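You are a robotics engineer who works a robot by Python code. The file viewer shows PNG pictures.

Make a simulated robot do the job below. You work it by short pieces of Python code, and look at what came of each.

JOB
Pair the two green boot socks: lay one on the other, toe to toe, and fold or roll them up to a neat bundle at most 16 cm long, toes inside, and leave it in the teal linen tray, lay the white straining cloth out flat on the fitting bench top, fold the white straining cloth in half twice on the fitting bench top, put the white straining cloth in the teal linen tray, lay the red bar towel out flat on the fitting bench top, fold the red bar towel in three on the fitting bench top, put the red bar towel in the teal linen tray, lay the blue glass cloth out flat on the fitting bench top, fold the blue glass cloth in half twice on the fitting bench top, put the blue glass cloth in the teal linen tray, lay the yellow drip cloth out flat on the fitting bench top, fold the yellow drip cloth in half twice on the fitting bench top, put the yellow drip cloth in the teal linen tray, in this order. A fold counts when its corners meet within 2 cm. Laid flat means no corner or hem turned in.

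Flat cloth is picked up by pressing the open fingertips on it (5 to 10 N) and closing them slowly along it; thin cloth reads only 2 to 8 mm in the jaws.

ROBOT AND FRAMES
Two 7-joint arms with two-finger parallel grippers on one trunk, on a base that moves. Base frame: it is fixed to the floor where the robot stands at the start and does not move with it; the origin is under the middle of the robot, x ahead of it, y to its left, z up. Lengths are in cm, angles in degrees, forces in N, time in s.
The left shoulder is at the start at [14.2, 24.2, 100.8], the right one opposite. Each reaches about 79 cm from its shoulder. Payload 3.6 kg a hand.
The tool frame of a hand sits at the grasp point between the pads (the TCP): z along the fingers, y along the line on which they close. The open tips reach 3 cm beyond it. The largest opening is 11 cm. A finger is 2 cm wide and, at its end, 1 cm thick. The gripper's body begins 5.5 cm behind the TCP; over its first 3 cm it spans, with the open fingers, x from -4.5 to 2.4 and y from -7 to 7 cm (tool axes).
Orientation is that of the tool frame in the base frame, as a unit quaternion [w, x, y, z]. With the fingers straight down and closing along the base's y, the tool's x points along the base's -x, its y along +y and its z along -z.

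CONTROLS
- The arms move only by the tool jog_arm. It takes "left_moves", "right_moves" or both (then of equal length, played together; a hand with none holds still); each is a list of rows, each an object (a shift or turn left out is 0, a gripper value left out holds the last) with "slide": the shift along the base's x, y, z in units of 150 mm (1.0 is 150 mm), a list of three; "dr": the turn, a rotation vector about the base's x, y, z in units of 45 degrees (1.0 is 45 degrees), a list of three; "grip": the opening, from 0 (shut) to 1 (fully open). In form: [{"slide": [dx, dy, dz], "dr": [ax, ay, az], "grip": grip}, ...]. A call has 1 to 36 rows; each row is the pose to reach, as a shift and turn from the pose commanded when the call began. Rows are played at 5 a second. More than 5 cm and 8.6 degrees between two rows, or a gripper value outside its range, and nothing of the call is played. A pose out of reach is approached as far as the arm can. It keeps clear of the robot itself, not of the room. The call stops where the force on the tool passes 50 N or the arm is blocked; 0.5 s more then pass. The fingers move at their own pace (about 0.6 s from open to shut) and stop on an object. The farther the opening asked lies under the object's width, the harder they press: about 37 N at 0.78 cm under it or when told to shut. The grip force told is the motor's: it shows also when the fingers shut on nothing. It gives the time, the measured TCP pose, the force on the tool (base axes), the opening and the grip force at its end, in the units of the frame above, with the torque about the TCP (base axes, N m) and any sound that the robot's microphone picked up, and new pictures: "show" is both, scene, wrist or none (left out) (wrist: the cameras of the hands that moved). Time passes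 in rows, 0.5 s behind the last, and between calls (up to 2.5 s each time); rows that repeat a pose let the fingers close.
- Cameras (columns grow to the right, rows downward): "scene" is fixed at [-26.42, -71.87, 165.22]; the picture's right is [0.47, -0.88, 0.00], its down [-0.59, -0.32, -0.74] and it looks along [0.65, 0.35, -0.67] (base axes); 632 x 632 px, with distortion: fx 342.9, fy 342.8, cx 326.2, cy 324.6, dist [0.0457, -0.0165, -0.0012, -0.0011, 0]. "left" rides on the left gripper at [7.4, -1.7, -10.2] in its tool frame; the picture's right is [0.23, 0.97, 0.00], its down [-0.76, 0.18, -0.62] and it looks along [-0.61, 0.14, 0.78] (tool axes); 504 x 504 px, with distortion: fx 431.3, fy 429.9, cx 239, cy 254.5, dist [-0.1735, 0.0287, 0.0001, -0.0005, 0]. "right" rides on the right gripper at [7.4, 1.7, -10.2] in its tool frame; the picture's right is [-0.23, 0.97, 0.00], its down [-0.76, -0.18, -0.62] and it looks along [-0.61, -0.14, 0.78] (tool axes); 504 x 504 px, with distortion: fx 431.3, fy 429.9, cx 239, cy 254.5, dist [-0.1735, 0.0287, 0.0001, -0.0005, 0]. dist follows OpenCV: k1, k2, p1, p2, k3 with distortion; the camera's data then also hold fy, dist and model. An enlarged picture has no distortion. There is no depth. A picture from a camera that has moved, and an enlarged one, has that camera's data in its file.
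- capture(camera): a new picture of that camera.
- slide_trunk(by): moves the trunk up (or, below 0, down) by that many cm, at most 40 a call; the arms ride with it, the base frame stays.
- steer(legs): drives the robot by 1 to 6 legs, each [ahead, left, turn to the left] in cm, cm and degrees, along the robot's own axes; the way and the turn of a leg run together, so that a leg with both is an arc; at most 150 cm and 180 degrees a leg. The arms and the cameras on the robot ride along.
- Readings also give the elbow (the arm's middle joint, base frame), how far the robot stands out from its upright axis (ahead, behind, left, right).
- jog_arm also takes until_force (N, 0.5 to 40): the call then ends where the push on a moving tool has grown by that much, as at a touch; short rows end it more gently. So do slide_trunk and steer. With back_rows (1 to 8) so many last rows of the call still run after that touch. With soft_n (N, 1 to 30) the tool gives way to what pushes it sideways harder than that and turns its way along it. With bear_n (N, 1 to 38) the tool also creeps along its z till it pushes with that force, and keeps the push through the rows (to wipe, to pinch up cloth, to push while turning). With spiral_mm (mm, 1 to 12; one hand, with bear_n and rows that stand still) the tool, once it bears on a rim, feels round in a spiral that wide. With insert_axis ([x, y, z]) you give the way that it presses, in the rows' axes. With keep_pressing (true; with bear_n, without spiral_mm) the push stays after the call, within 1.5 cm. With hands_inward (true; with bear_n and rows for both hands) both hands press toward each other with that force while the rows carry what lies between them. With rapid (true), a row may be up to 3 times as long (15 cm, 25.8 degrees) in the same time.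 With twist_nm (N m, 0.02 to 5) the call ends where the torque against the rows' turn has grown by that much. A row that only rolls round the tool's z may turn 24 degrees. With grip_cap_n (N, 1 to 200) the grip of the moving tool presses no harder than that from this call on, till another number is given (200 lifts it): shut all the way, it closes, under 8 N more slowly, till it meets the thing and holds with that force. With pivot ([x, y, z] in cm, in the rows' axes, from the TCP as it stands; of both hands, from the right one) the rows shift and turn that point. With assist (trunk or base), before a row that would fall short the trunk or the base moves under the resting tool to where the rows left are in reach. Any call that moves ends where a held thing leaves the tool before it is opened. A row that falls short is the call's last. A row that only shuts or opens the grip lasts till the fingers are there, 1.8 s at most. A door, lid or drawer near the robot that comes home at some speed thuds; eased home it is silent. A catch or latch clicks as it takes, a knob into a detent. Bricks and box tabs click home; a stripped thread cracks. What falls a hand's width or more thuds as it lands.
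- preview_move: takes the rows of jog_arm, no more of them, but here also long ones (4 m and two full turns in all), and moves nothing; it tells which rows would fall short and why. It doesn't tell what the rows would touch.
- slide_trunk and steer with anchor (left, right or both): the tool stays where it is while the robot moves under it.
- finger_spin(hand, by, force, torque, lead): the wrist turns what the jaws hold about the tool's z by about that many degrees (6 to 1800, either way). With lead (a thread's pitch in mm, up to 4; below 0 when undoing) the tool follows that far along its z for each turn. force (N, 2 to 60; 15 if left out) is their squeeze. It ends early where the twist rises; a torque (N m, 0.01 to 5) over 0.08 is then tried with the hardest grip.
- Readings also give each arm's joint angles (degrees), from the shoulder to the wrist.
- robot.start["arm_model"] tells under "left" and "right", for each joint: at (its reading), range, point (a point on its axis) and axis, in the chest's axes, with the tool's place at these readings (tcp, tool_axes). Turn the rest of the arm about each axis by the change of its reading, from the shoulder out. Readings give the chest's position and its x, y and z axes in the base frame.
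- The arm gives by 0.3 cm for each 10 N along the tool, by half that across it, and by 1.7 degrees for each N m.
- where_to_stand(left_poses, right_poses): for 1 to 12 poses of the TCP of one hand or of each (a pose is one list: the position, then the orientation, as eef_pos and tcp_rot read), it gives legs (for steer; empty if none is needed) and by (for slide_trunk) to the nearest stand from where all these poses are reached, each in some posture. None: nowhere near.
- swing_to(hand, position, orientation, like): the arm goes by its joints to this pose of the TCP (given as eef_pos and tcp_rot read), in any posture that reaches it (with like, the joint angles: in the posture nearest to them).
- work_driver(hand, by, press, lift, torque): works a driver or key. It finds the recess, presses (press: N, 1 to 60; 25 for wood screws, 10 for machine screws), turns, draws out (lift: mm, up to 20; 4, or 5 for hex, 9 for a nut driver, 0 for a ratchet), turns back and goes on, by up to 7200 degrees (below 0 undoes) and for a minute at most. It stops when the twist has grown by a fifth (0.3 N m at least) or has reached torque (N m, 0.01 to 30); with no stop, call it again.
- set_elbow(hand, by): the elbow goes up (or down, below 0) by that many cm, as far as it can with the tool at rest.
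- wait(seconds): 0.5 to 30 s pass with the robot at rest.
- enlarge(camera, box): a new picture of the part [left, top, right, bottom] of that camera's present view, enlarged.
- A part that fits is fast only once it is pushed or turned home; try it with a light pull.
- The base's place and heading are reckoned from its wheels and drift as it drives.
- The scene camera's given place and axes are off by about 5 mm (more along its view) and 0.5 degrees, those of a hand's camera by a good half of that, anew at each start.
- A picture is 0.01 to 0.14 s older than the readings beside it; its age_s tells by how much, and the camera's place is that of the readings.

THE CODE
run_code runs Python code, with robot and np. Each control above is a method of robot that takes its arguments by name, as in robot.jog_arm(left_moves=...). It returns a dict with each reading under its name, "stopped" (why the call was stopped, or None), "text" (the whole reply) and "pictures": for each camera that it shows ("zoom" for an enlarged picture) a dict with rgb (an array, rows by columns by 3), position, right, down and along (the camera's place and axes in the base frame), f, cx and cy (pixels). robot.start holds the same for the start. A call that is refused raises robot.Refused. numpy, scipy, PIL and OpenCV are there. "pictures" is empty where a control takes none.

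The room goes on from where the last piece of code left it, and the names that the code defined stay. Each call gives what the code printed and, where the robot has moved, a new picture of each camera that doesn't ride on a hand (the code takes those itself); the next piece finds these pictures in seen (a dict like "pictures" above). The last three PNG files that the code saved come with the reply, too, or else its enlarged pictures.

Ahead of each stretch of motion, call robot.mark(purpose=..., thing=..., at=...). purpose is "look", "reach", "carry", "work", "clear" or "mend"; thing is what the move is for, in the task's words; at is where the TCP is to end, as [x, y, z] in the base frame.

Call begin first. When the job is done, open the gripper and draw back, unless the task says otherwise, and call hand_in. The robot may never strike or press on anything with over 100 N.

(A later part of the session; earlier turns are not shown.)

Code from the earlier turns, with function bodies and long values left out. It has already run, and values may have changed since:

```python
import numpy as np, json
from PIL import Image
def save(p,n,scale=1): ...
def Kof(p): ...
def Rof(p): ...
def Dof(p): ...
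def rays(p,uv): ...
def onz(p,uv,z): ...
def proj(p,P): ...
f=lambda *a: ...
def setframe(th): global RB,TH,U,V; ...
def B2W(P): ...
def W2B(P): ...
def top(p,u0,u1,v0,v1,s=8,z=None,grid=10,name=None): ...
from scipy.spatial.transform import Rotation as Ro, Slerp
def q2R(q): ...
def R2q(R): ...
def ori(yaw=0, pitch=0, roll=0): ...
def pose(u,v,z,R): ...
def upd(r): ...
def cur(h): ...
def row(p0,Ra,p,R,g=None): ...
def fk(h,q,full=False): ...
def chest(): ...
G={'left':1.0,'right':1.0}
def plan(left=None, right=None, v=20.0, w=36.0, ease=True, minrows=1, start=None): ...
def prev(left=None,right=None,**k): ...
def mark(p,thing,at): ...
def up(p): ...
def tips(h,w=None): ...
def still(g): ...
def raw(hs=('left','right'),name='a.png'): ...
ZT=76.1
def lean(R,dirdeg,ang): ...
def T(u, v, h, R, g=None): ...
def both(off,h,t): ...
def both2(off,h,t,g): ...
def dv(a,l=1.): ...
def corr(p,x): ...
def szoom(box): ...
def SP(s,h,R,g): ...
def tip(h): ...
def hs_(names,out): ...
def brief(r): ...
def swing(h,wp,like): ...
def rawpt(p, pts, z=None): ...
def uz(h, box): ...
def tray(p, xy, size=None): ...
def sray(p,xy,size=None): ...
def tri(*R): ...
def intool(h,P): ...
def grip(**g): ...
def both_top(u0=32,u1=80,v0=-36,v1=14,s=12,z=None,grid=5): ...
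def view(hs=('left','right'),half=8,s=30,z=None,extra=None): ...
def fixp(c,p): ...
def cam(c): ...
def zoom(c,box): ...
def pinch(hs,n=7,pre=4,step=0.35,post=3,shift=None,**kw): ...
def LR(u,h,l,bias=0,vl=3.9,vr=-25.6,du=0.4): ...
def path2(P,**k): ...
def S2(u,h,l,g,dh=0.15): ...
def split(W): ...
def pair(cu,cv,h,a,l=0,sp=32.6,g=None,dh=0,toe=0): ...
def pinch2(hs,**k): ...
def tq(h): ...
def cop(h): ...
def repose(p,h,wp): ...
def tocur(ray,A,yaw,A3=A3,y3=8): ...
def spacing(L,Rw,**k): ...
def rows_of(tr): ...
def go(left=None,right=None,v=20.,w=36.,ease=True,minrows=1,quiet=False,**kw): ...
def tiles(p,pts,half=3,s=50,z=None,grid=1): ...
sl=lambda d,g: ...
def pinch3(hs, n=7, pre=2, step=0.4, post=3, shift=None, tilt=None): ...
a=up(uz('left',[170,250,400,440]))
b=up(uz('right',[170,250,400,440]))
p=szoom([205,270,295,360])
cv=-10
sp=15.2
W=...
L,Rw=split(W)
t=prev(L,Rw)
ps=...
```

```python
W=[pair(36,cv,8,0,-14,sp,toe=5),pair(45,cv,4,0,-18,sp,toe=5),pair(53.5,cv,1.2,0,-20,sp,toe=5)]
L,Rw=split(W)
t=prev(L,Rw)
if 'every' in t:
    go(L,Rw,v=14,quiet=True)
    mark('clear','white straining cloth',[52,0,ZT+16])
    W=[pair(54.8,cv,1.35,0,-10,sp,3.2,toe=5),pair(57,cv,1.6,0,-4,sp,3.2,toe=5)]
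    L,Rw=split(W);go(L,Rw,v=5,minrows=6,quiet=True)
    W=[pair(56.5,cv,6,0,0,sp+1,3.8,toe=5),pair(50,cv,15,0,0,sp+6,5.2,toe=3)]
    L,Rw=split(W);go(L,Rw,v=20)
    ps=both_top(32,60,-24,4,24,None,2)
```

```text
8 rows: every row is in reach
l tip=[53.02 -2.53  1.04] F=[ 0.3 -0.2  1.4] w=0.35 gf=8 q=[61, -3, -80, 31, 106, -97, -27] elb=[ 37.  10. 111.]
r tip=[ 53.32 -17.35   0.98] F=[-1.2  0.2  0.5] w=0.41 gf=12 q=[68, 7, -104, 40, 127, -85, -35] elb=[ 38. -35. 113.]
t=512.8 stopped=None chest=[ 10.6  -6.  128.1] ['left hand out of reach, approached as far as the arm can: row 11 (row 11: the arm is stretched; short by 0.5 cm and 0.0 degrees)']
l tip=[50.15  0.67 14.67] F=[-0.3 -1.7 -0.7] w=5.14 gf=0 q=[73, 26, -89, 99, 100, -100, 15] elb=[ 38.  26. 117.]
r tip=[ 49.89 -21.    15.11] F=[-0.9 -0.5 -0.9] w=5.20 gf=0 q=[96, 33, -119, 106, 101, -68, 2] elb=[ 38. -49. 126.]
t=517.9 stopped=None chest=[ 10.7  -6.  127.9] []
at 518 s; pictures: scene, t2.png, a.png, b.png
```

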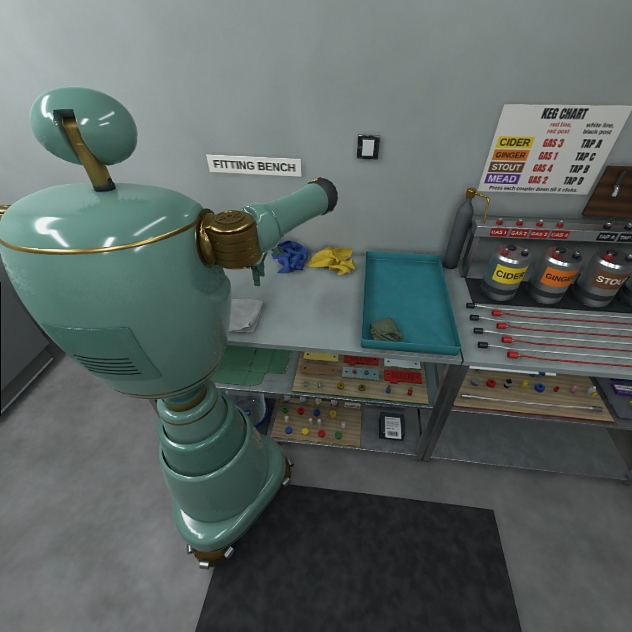

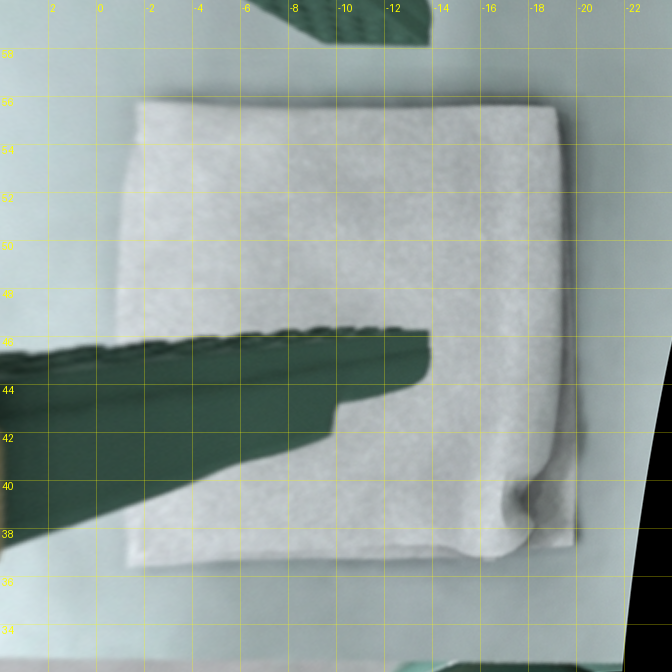

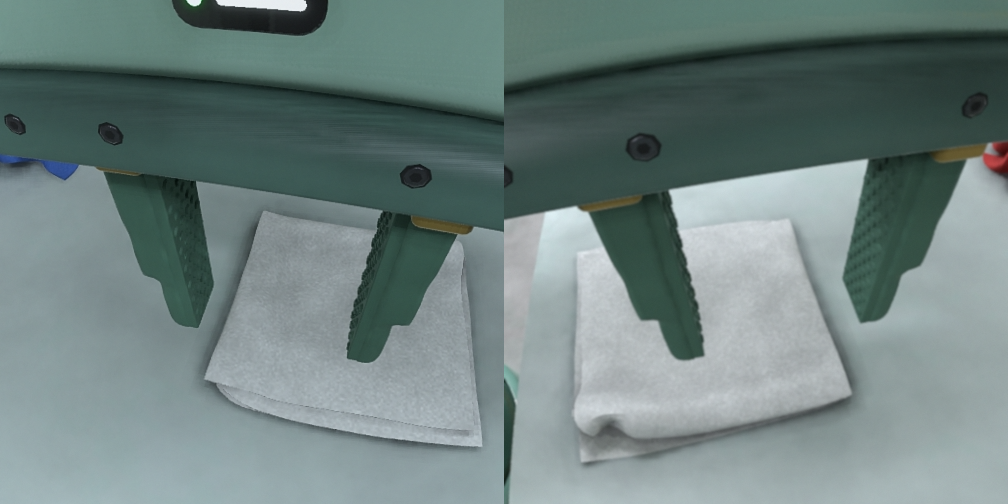

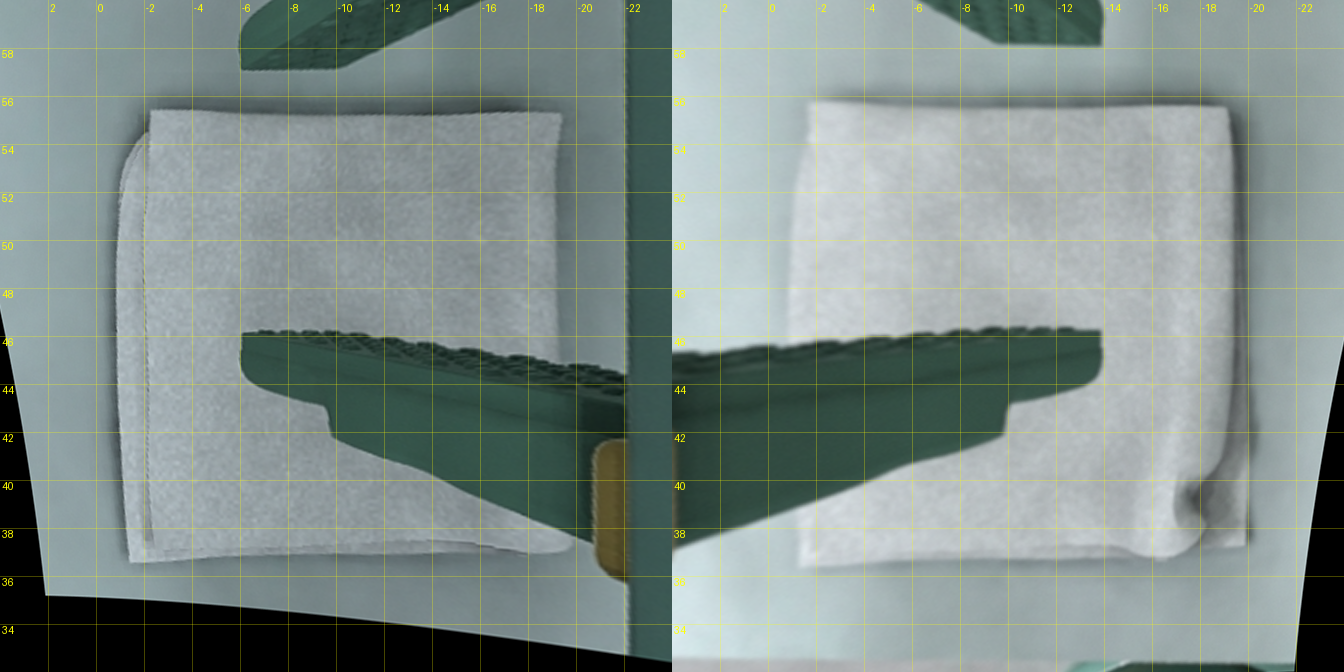

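```python
zl=uz('left',[400,370,504,474]);zr=uz('right',[50,370,170,490])
Image.fromarray(np.hstack([up(zl),up(zr)])).save('a.png')
top(zl,35,41,-5,1,s=80,grid=1,name='/tmp/t1.png');top(zr,35,41,-21,-15,s=80,grid=1,name='/tmp/t2.png');hs_(['/tmp/t1.png','/tmp/t2.png'],'b.png')
p=szoom([222,295,272,345]);Image.fromarray(p['rgb']).save('c.png')
```

```text
at 518 s; pictures: t2.png, b.png, c.png
```

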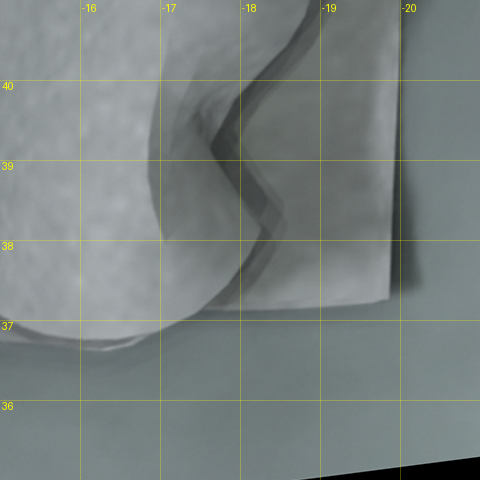

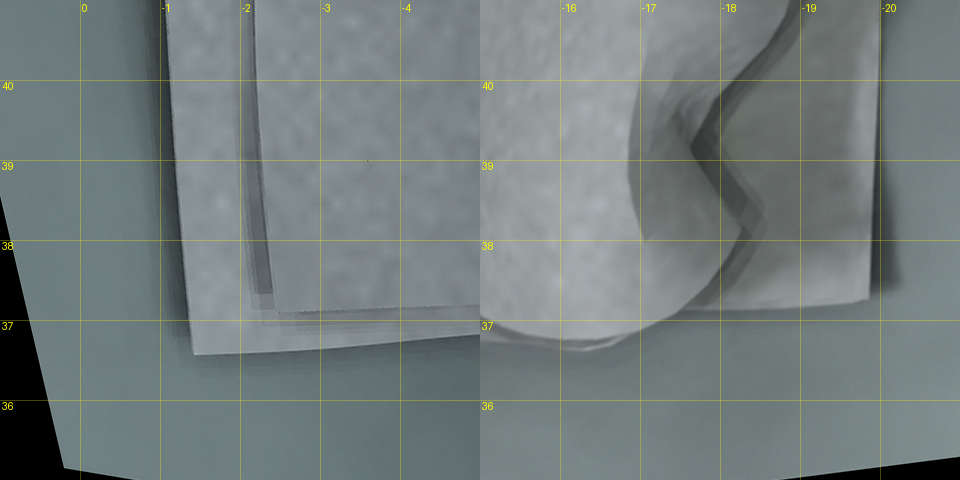

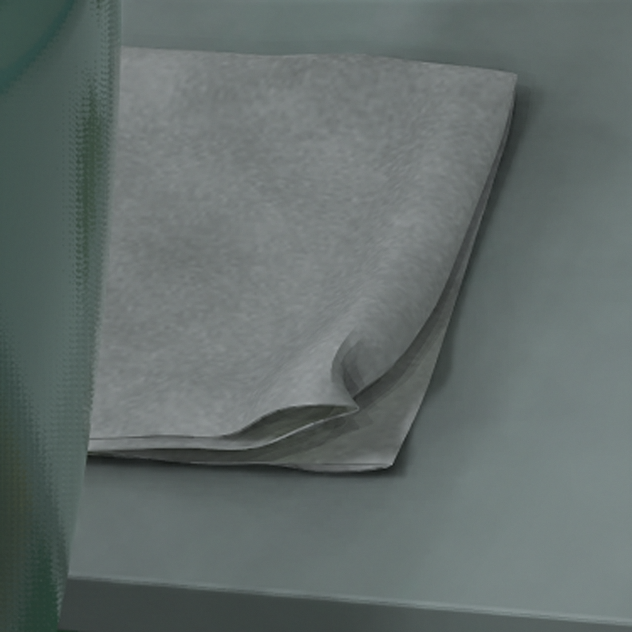

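```python
def gray(p,u,v):
    o=W2B(np.array(p['position']));d=np.array([u,v,ZT])-o;return o,d/np.linalg.norm(d)
def pray(p,x,y):
    q=W2B(onz(p,np.array([[x,y]],float),ZT))[0];return gray(p,q[0],q[1])
def tri2(rs):
    A=np.zeros((3,3));b=np.zeros(3)
    for o,d in rs:M=np.eye(3)-np.outer(d,d);A+=M;b+=M@o
    x=np.linalg.solve(A,b);res=[np.linalg.norm((np.eye(3)-np.outer(d,d))@(x-o)) for o,d in rs]
    return (x-[0,0,ZT]).round(2),np.round(res,2)
print(tri2([gray(zr,38.1,-18.35),pray(p,357,410)]),tri2([gray(zr,37.25,-19.85),pray(p,392,465)]))
```

```text
(array([ 38.59, -18.92,   1.42]), array([0.02, 0.02])) (array([ 37.43, -20.1 ,   0.45]), array([0.09, 0.09]))
at 518 s; pictures: none, as the robot has not moved
```

```python
mark('work','white straining cloth',[41.2,-18.3,ZT+3.3])
Rr=ori(90)
go(None,[T(42.2,-18.0,5,Rr,4.4),T(41.4,-18.0,2.2,Rr,4.4),T(41.1,-18.5,0.35,Rr,4.4)],v=16,quiet=True)
r=upd(robot.jog_arm(right_moves=[still(G['right'])]*4,bear_n=5));brief(r)
mark('reach','white straining cloth',[50,-19,ZT+13])
go(None,[T(41.3,-18.5,3.5,Rr,4.4),T(48,-20,11,ori(90,3),5.2)],v=18)
zr=uz('right',[0,300,204,504]);p=szoom([222,295,272,345]);Image.fromarray(p['rgb']).save('c.png')
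top(zr,35,43,-23,-15,s=70,grid=1,name='b.png')
```

```text
l tip=[50.12  0.62 14.7 ] F=[-0.3  0.2  1.1] w=5.14 gf=0 q=[73, 26, -89, 99, 100, -100, 15] elb=[ 38.  26. 117.]
r tip=[ 41.1  -18.2    0.19] F=[-0.7  1.2  4.3] w=4.37 gf=0 q=[76, 22, -126, 99, 76, -61, 20] elb=[ 38. -43. 117.]
t=520.6 stopped=None chest=[ 10.6  -5.9 127.9] ['left_mean force: [-0.19, -0.04, -0.15]', 'right_mean force: [-0.74, 0.68, 4.94]']
l tip=[50.14  0.68 14.78] F=[0.5 0.8 0. ] w=5.14 gf=0 q=[73, 26, -89, 99, 100, -100, 15] elb=[ 38.  26. 117.]
r tip=[ 48.01 -19.94  11.2 ] F=[-0.5 -0.4 -0.2] w=5.23 gf=0 q=[90, 31, -120, 105, 94, -65, 6] elb=[ 38. -48. 124.]
t=522.3 stopped=None chest=[ 10.7  -6.  127.9] []
at 522 s; pictures: scene, c.png, b.png
```

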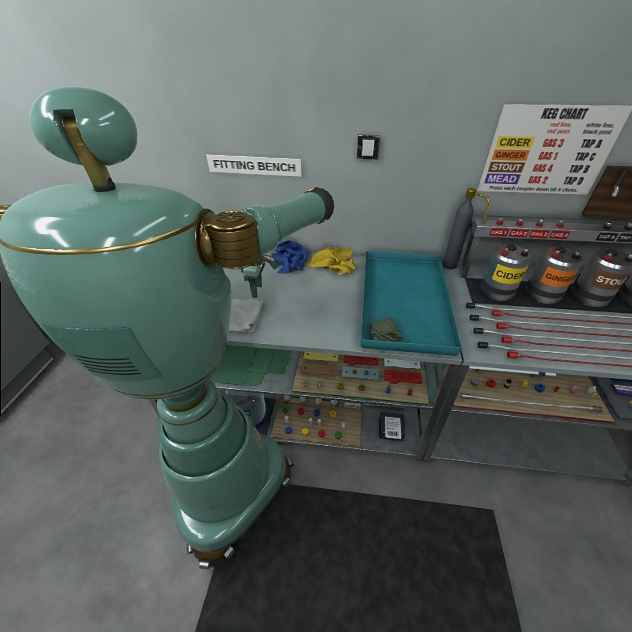

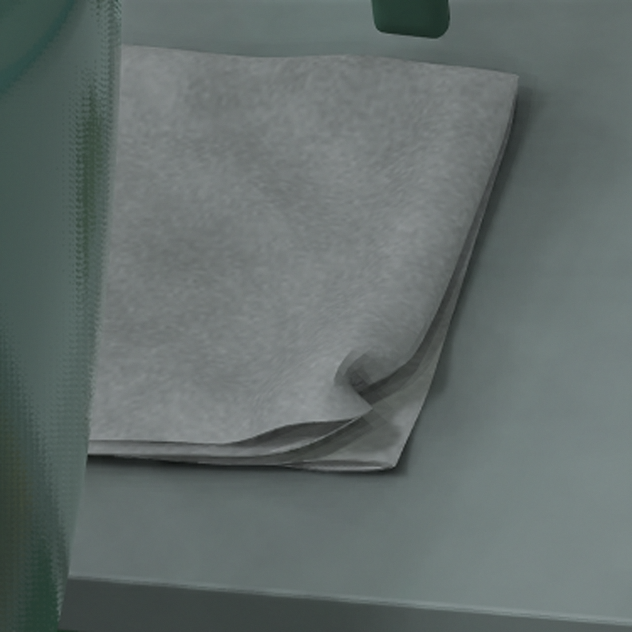

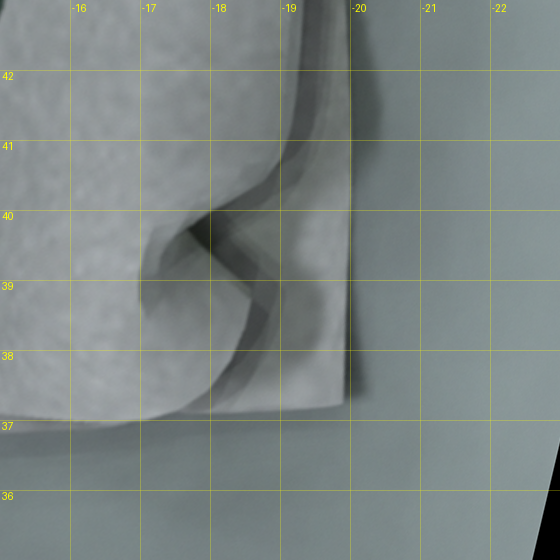

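```python
mark('mend','white straining cloth',[40,-18.2,ZT+3.2])
Rl=lean(ori(90),0,0.6)
go(None,[T(40.6,-18.2,4,Rl,2.5),T(40.15,-18.2,1.6,Rl,2.3),T(40.05,-18.2,0.3,Rl,2.3)],v=16,quiet=True)
g=G['right'];print(tip('right'))
rows=[still(g)]*3+[sl([-1.0*k/5,-0.15*k/5,0],g+2.0/11*k/5) for k in range(1,6)]
r=upd(robot.jog_arm(right_moves=rows,bear_n=4));G['right']=g+2/11;brief(r);print(cop('right'))
mark('reach','white straining cloth',[48,-20,ZT+14])
go(None,[T(39.1,-18.4,3.5,Rr,4.3),T(47,-20,11,ori(90,3),5.2)],v=18)
zr=uz('right',[0,300,204,504]);p=szoom([222,295,272,345]);Image.fromarray(p['rgb']).save('c.png')
zl=uz('left',[400,370,504,474])
top(zl,35,43,-7,1,s=70,grid=1,name='/tmp/t1.png');top(zr,35,43,-23,-15,s=70,grid=1,name='/tmp/t2.png');hs_(['/tmp/t1.png','/tmp/t2.png'],'b.png')
Image.fromarray(p['rgb']).save('c.png')
```

```text
[ 39.97 -18.36   0.31]
l tip=[50.14  0.69 14.77] F=[ 0.2 -0.3 -0.5] w=5.14 gf=0 q=[73, 26, -89, 99, 100, -100, 15] elb=[ 38.  25. 117.]
r tip=[ 39.03 -18.39   0.19] F=[1.2 1.1 4.1] w=4.26 gf=0 q=[76, 23, -128, 104, 71, -62, 26] elb=[ 38. -44. 116.]
t=526.1 stopped=None chest=[ 10.6  -6.  127.9] []
(1.15, 4.1)
l tip=[50.15  0.69 14.77] F=[ 0.1 -0.   0.3] w=5.14 gf=0 q=[73, 26, -89, 99, 100, -100, 15] elb=[ 38.  25. 117.]
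r tip=[ 47.09 -20.26  11.1 ] F=[-0.8 -0.4  1. ] w=5.45 gf=0 q=[91, 32, -121, 107, 93, -65, 7] elb=[ 38. -48. 124.]
t=527.8 stopped=None chest=[ 10.6  -6.  127.9] []
at 528 s; pictures: scene, t2.png, b.png, c.png
```

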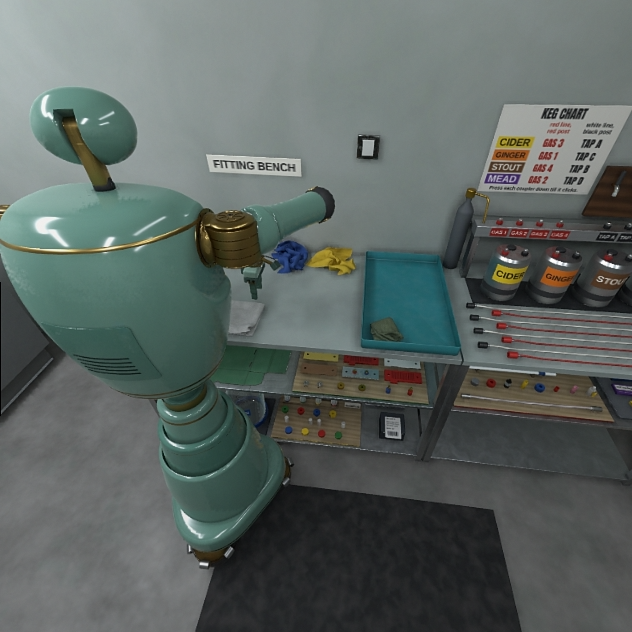

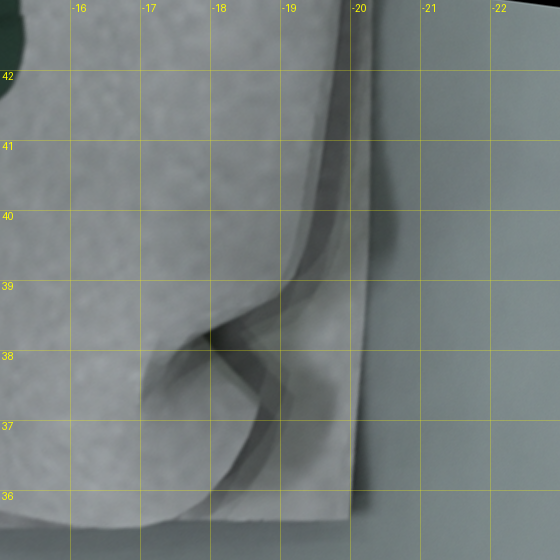

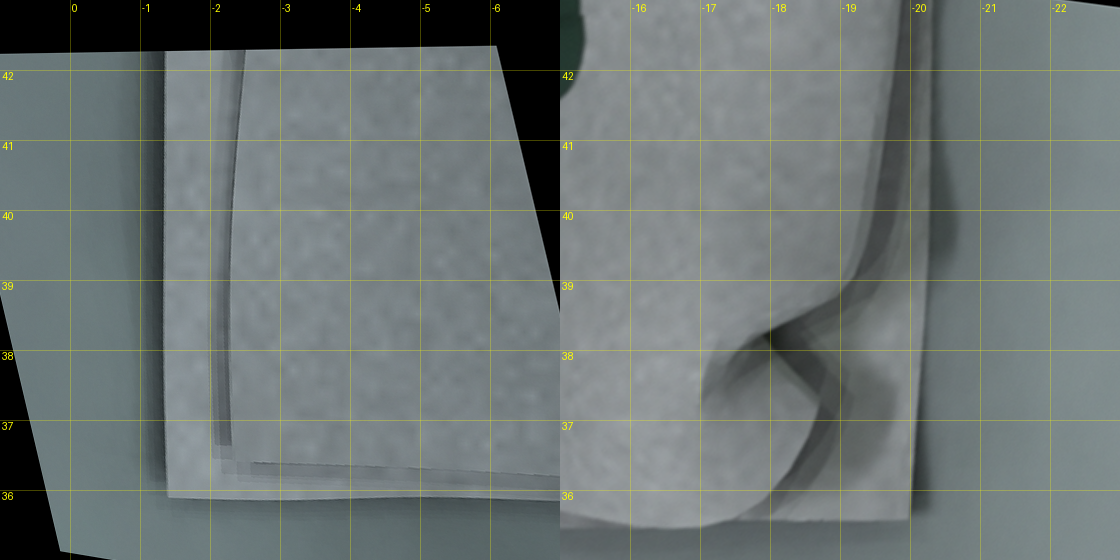

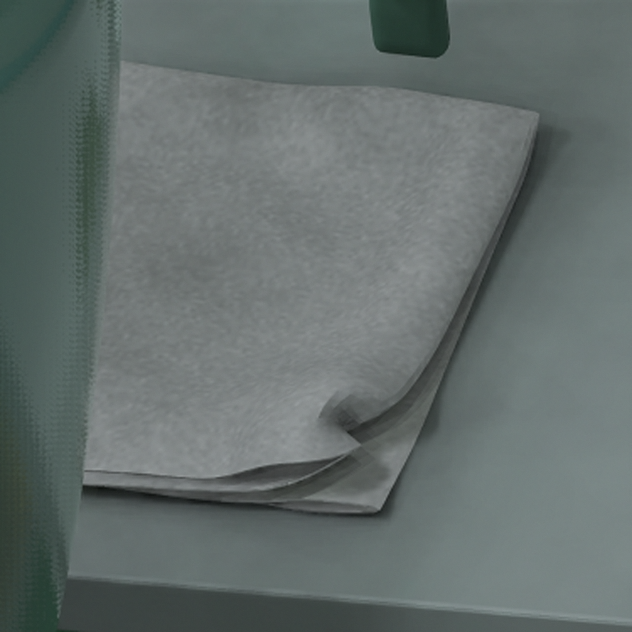

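```python
mark('mend','white straining cloth',[38.7,-18.4,ZT+3.2])
Rl=lean(ori(90),0,-1.2)
go(None,[T(39.2,-18.4,4,Rl,2.6),T(38.8,-18.4,1.6,Rl,2.5),T(38.75,-18.4,0.3,Rl,2.5)],v=16,quiet=True)
g=G['right']
r=upd(robot.jog_arm(right_moves=[still(g)]*3,bear_n=6));brief(r);print(cop('right'))
zr=uz('right',[130,240,400,470]);Image.fromarray(up(zr)).save('a.png')
```

```text
l tip=[50.11  0.68 14.79] F=[ 0.3 -1.   0.8] w=5.14 gf=0 q=[73, 26, -89, 99, 100, -100, 15] elb=[ 38.  26. 117.]
r tip=[ 38.76 -18.25   0.17] F=[ 1.  -1.7  7.4] w=2.51 gf=2 q=[76, 22, -128, 103, 74, -61, 24] elb=[ 38. -43. 116.]
t=530.4 stopped=None chest=[ 10.6  -6.1 128.1] ['left_mean force: [-0.03, 0.02, -0.05]', 'right_mean force: [0.46, -0.55, 5.92]']
(-0.45, 7.4)
at 530 s; pictures: scene, a.png
```

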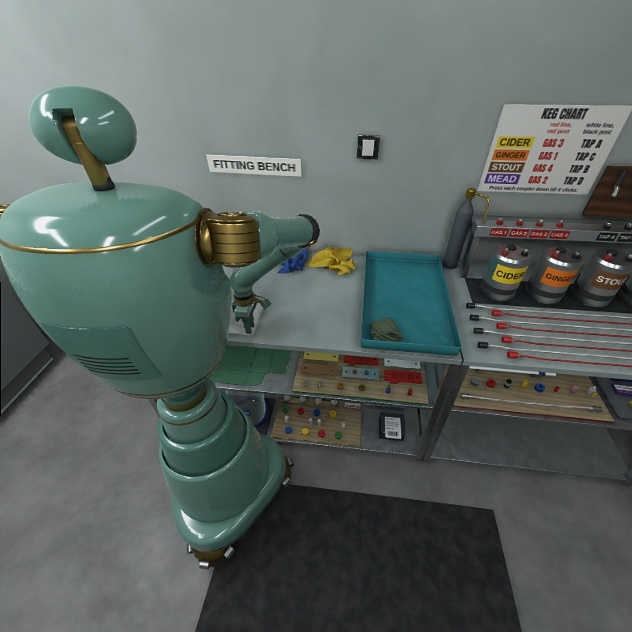

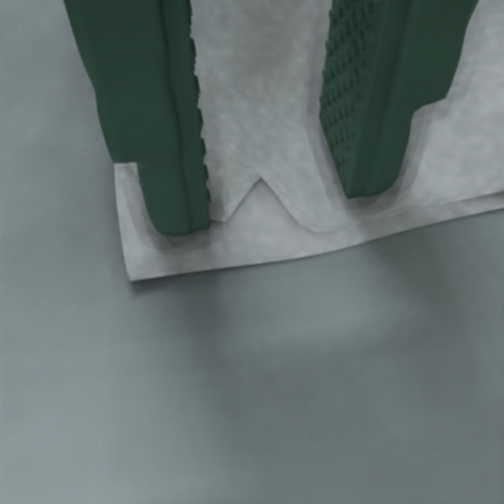

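```python
rows=[sl([-0.75*k/5,0,0],g+1.5/11*k/5) for k in range(1,6)]
r=upd(robot.jog_arm(right_moves=rows,bear_n=6));G['right']=g+1.5/11;brief(r);print(cop('right'))
za=uz('right',[130,240,400,470])
mark('reach','white straining cloth',[48,-20,ZT+14])
go(None,[T(38.0,-18.3,3.5,Rl,4.0),T(46,-20,11,ori(90,3),5.2)],v=18)
zr=uz('right',[0,300,204,504]);p=szoom([222,295,272,345])
zl=uz('left',[400,370,504,474])
top(zl,34,42,-7,1,s=70,grid=1,name='/tmp/t1.png');top(zr,34,42,-23,-15,s=70,grid=1,name='/tmp/t2.png');hs_(['/tmp/t1.png','/tmp/t2.png'],'b.png')
Image.fromarray(p['rgb']).save('c.png');Image.fromarray(up(za)).save('a.png')
```

```text
l tip=[50.15  0.69 14.76] F=[-0.1  1.   0.4] w=5.14 gf=0 q=[73, 26, -89, 99, 100, -100, 15] elb=[ 38.  26. 117.]
r tip=[ 38.17 -18.26   0.26] F=[ 1.3 -0.4  4.7] w=4.00 gf=1 q=[76, 22, -128, 104, 72, -62, 26] elb=[ 38. -43. 116.]
t=531.7 stopped=None chest=[ 10.7  -6.1 128.1] []
(0.29, 4.7)
l tip=[50.15  0.69 14.77] F=[-0.4 -0.   0.2] w=5.14 gf=0 q=[73, 26, -89, 99, 100, -100, 15] elb=[ 38.  26. 117.]
r tip=[ 45.87 -20.04  10.61] F=[ 0.2 -0.8 -0.1] w=5.22 gf=0 q=[90, 32, -122, 108, 92, -64, 9] elb=[ 38. -48. 124.]
t=533.4 stopped=None chest=[ 10.7  -6.1 128.1] []
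at 533 s; pictures: scene, b.png, c.png, a.png
```

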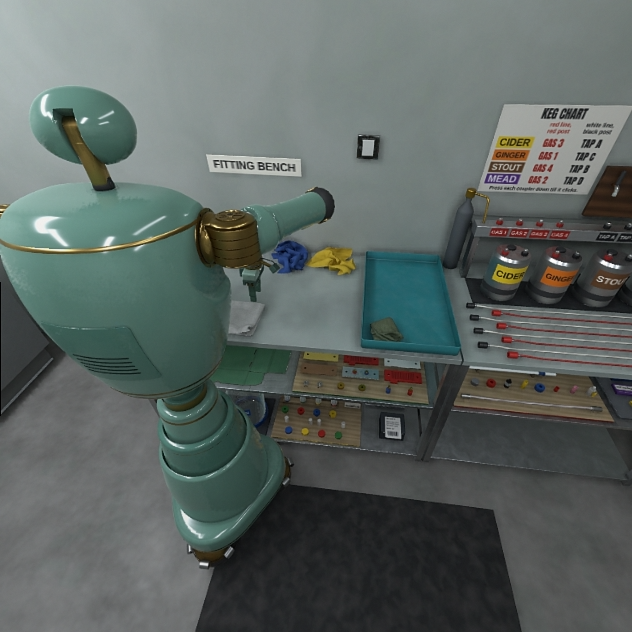

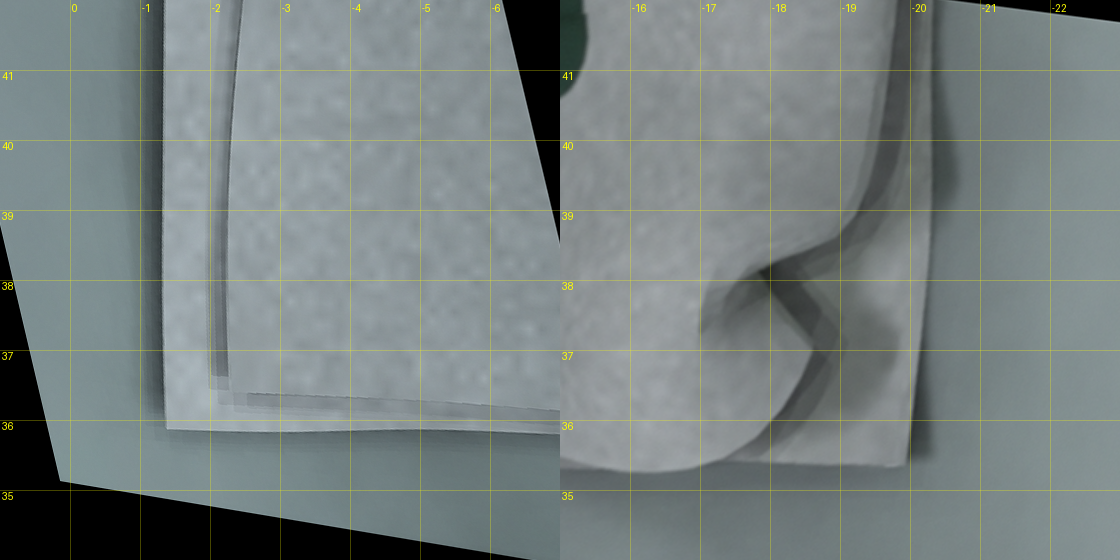

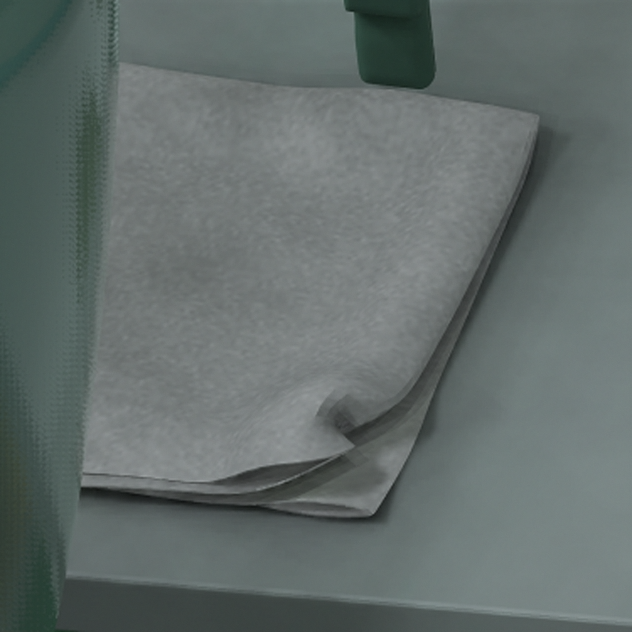

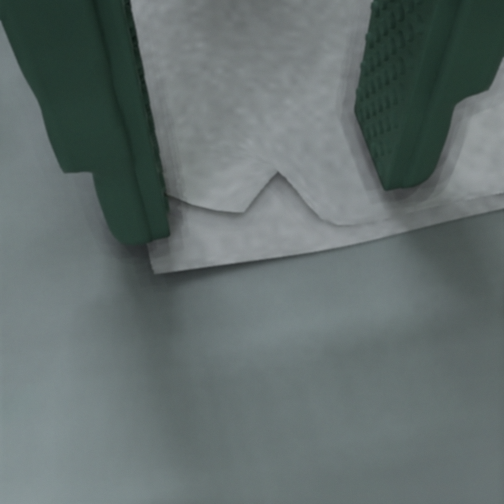

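```python
p=szoom([238,318,262,342]);Image.fromarray(p['rgb']).save('c.png')
zr=uz('right',[40,380,160,500]);Image.fromarray(up(zr)).save('a.png')
top(zr,34,42,-23,-15,s=70,grid=1,name='b.png')
```

```text
at 533 s; pictures: c.png, a.png, b.png
```

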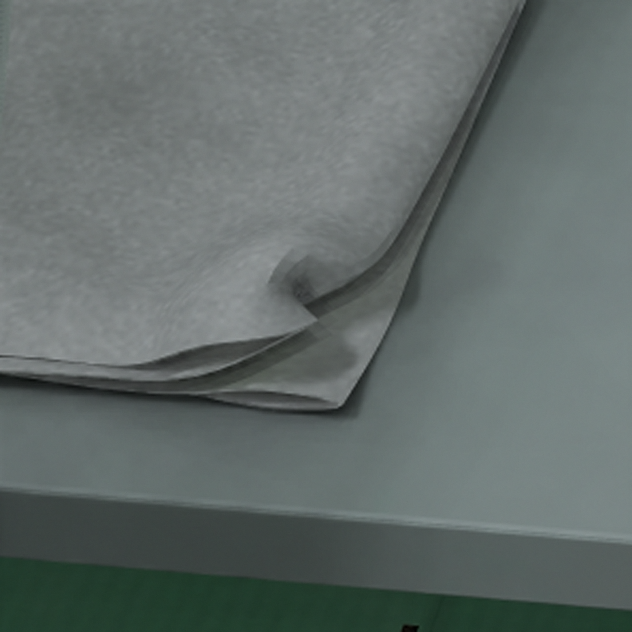

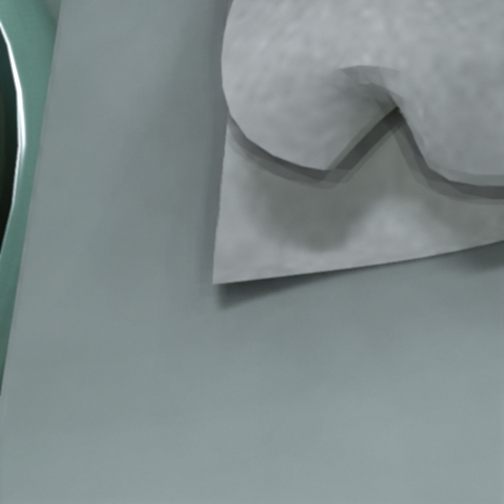

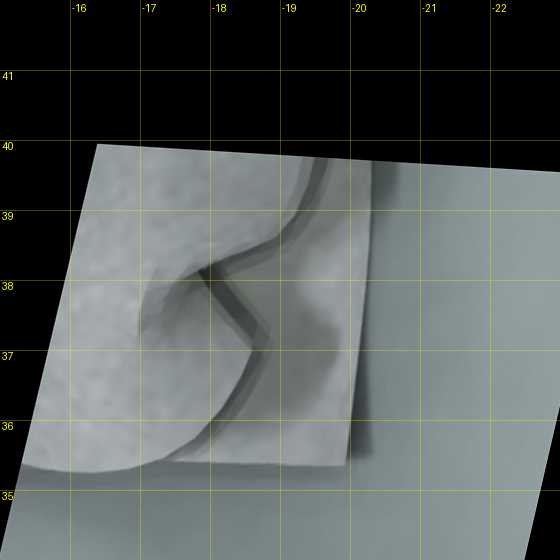

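```python
k2=tri2([gray(zr,37.05,-18.6),pray(p,318,321)]);k1=tri2([gray(zr,35.35,-19.93),pray(p,341,406)])
print(k2,k1,np.linalg.norm(k2[0]-k1[0]))
```

```text
(array([ 37.38, -19.12,   1.1 ]), array([0.06, 0.06])) (array([ 35.47, -20.1 ,   0.31]), array([0.06, 0.06])) 2.2874877048849935
at 533 s; pictures: none, as the robot has not moved
```

```python
ps=both_top(46,60,-24,2,30,None,1)
zl=cam('left');zr=cam('right');p=szoom([222,290,272,340]);Image.fromarray(p['rgb']).save('c.png')
```

```text
at 533 s; pictures: a.png, b.png, c.png
```

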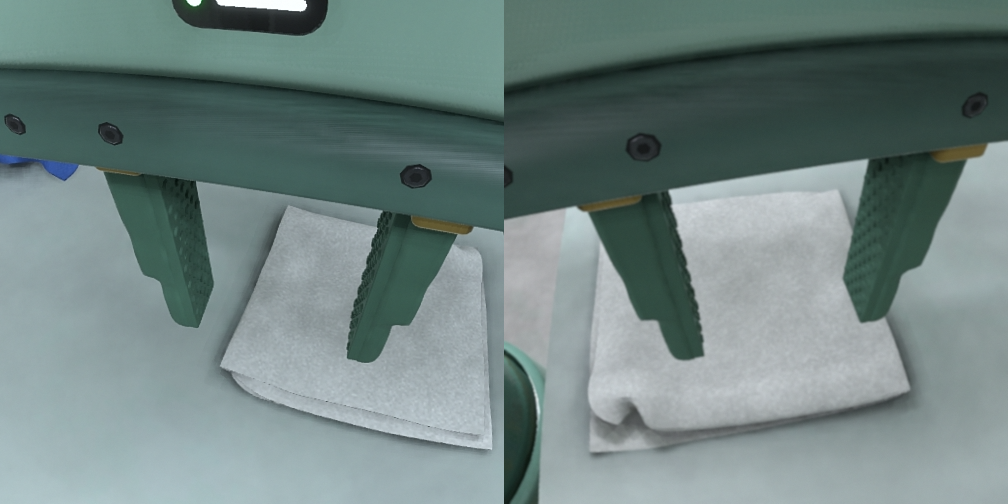

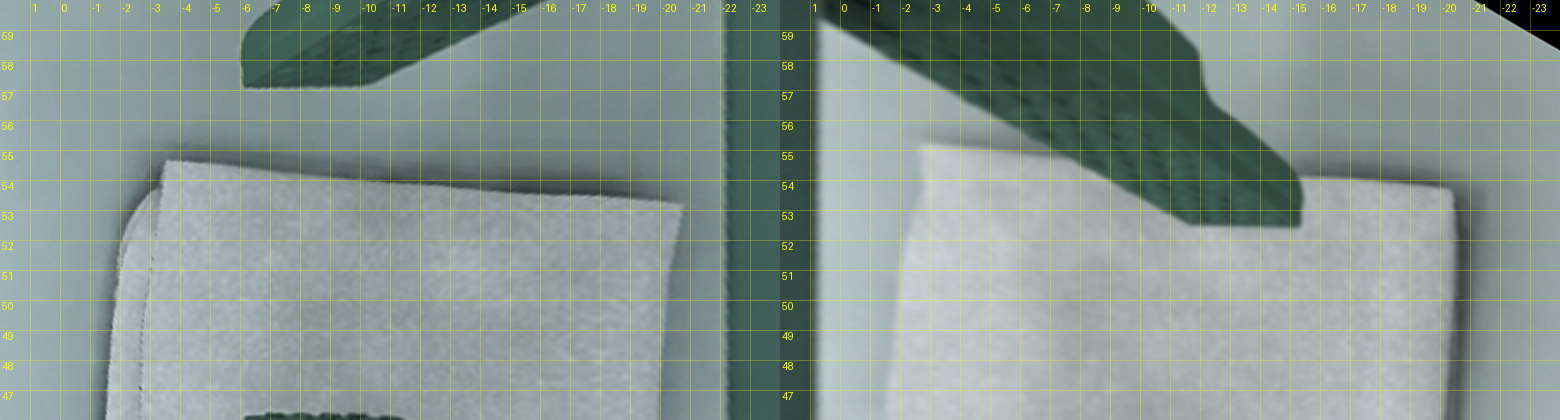

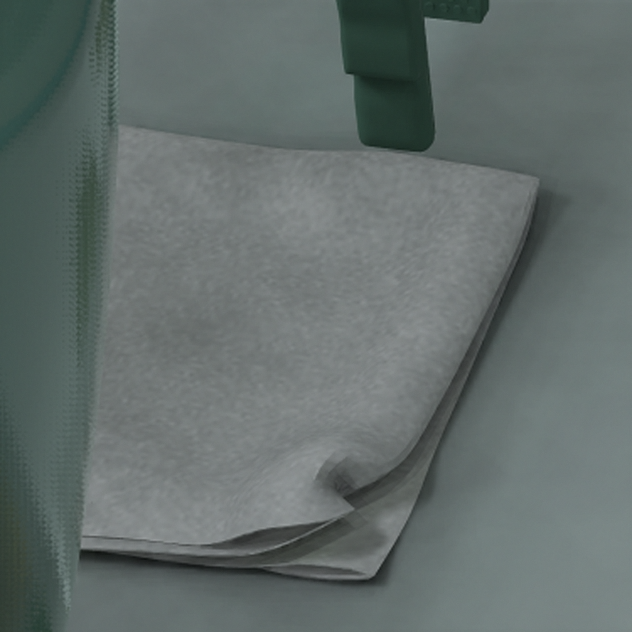

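```python
def pinch3(hs,n=7,pre=2,step=0.4,post=2,shift=None,tilt=None,cap=12):
    N=int(np.ceil(max(G[h] for h in hs)*11/step));mv={}
    for h in hs:
        s=B2W(list((shift or {}).get(h,(0,0)))+[0])/15
        if np.linalg.norm(s)<1e-6: s=cur(h)[1].apply([0.12,0,0])*[1,1,0]/15
        dr=np.zeros(3);s0=np.zeros(3)
        if tilt and h in tilt:
            Q=lean(Ro.identity(),*tilt[h]);dr=np.degrees(Q.as_rotvec())/45;z=cur(h)[1].apply([0,0,3.]);s0=(z-Q.apply(z))/15
        mk=lambda f,g:{'slide':[float(a) for a in s0+s*f],'dr':[float(a) for a in dr],'grip':float(max(0,g))}
        mv[h+'_moves']=[mk(0,G[h])]*pre+[mk((i+1)/N,G[h]*(1-(i+1)/N)) for i in range(N)]+[mk(1,0)]*post
    r=upd(robot.jog_arm(**mv,bear_n=n,grip_cap_n=cap))
    if r['stopped'] and 'left the tool' in r['stopped']:
        print(r['stopped']);r=upd(robot.jog_arm(**{h+'_moves':[still(0)]*3 for h in hs},bear_n=5))
    for h in hs:G[h]=0. if r[h+'_gripper_width']<1.6 else r[h+'_gripper_width']/11
    brief(r);return r
mark('reach','white straining cloth',[53.7,-4.7,ZT+3.3])
a=-4.4;sp=14.2
W=[pair(52.8,-11.8,5,a,-2.3,sp+1.5,4.2,toe=4),pair(53.15,-11.8,0.35,a,-2.3,sp,4.2,toe=4)]
L,Rw=split(W);t=prev(L,Rw)
if 'every' in t:
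    go(L,Rw,v=16,quiet=True)
    r=upd(robot.jog_arm(left_moves=[still(G['left'])]*3,right_moves=[still(G['right'])]*3,bear_n=6));brief(r);print(cop('left'),cop('right'))
    ps=view(half=5,s=50)
```

```text
6 rows: every row is in reach
l tip=[53.82 -4.88  0.16] F=[-0.3  1.   6.4] w=4.17 gf=0 q=[59, 5, -88, 56, 87, -83, -15] elb=[ 36.  15. 109.]
r tip=[ 52.71 -18.83  -0.02] F=[-0.1  0.2  4.8] w=4.18 gf=0 q=[75, 19, -118, 72, 99, -56, -12] elb=[ 39. -41. 116.]
t=537.1 stopped=None chest=[ 10.5  -6.  128. ] ['left_mean force: [-0.02, 0.43, 3.79]', 'right_mean force: [-0.17, -0.48, 1.12]']
(-1.94, 6.4) (-0.13, 4.8)
at 537 s; pictures: scene, t.png, a.png, b.png
```

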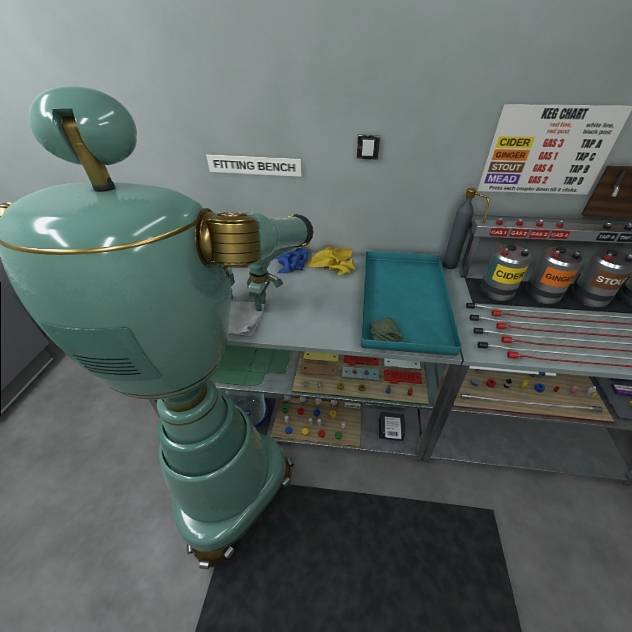

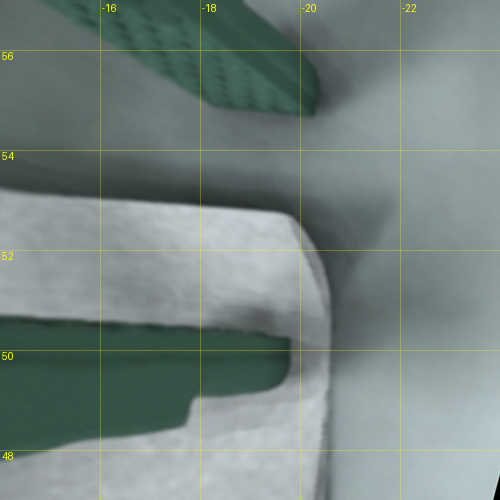

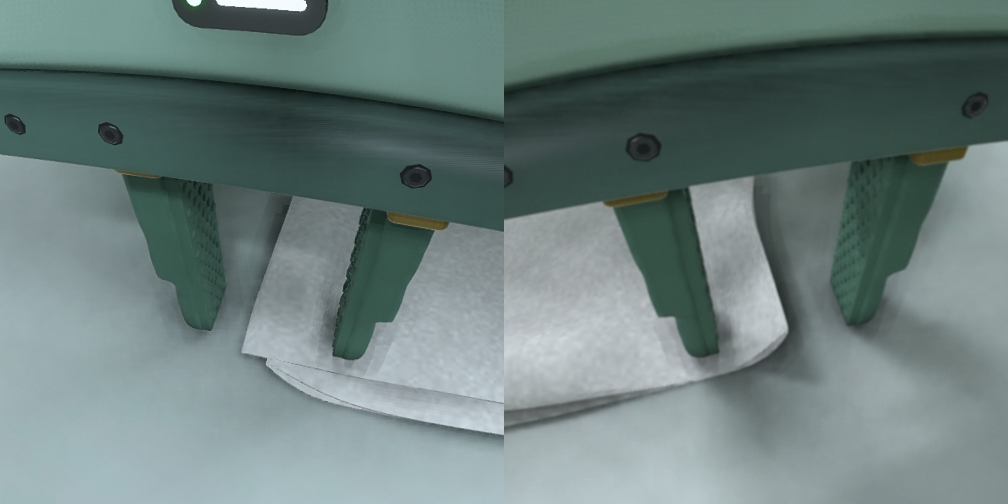

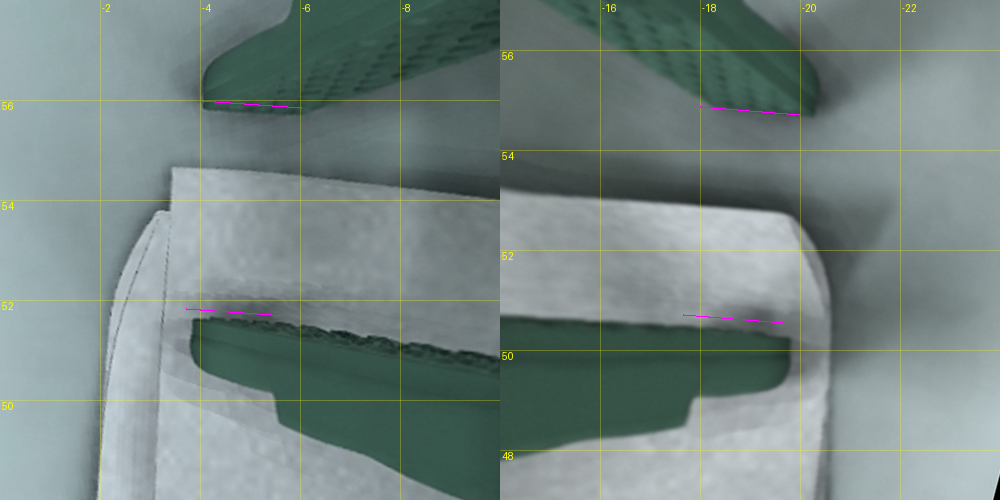

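```python
mark('carry','white straining cloth',[45,-4.7,ZT+24])
sh=dv(a+180,1.9)
r=pinch3(['left','right'],n=6,pre=1,step=0.5,shift={'left':sh,'right':sh},tilt={'left':(a,-0.6)})
a_=up(uz('left',[170,250,400,440]));b_=up(uz('right',[170,250,400,440]))
Image.fromarray(np.hstack([a_,b_])).save('c.png')
```

```text
l tip=[51.97 -4.79  0.28] F=[0.3 0.4 6. ] w=1.32 gf=9 q=[58, 8, -88, 62, 86, -85, -11] elb=[ 36.  16. 109.]
r tip=[ 50.94 -18.61   0.12] F=[-1.6 -0.8  7. ] w=0.38 gf=13 q=[75, 20, -119, 77, 96, -55, -7] elb=[ 38. -42. 116.]
t=540.7 stopped=None chest=[ 10.5  -6.  128. ] ['left_mean force: [0.91, 0.77, 5.91]', 'right_mean force: [0.87, 0.36, 6.47]']
at 541 s; pictures: scene, c.png
```

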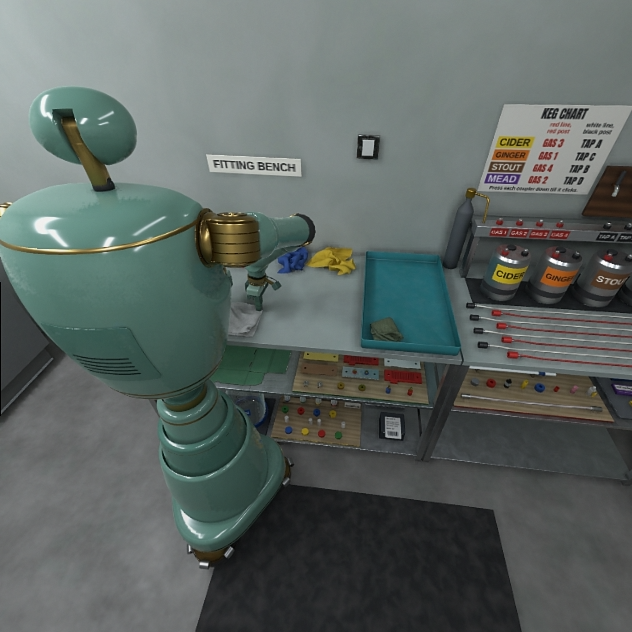

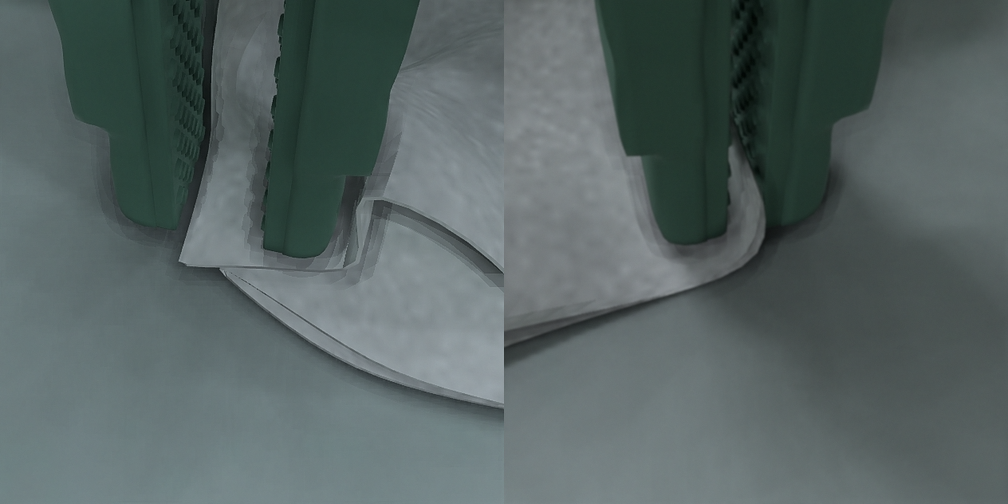

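```python
mark('mend','white straining cloth',[53,-4.9,ZT+5])
Rl0=cur('left')[1];Rr0=cur('right')[1]
L=[T(52.3,-4.8,1.3,Rl0,2.4),T(52.6,-4.8,2.6,Rl0,5.4)]
Rw=[T(51.2,-18.6,1.5,Rr0,0),T(52.4,-18.7,4.0,Rr0,0)]
go(L,Rw,v=6,minrows=5)
ps=view(half=6,s=42)
p=szoom([222,290,272,340]);Image.fromarray(p['rgb']).save('c.png')
```

```text
l tip=[52.57 -4.6   2.17] F=[ 0.7 -0.5 -0.8] w=5.42 gf=0 q=[60, 9, -88, 66, 88, -88, -9] elb=[ 37.  16. 110.]
r tip=[ 52.21 -18.62   3.84] F=[-1.  -0.3 -0.2] w=0.38 gf=13 q=[80, 22, -117, 81, 99, -60, -6] elb=[ 39. -43. 118.]
t=542.3 stopped=None chest=[ 10.7  -6.1 128.1] []
at 542 s; pictures: scene, a.png, b.png, c.png
```

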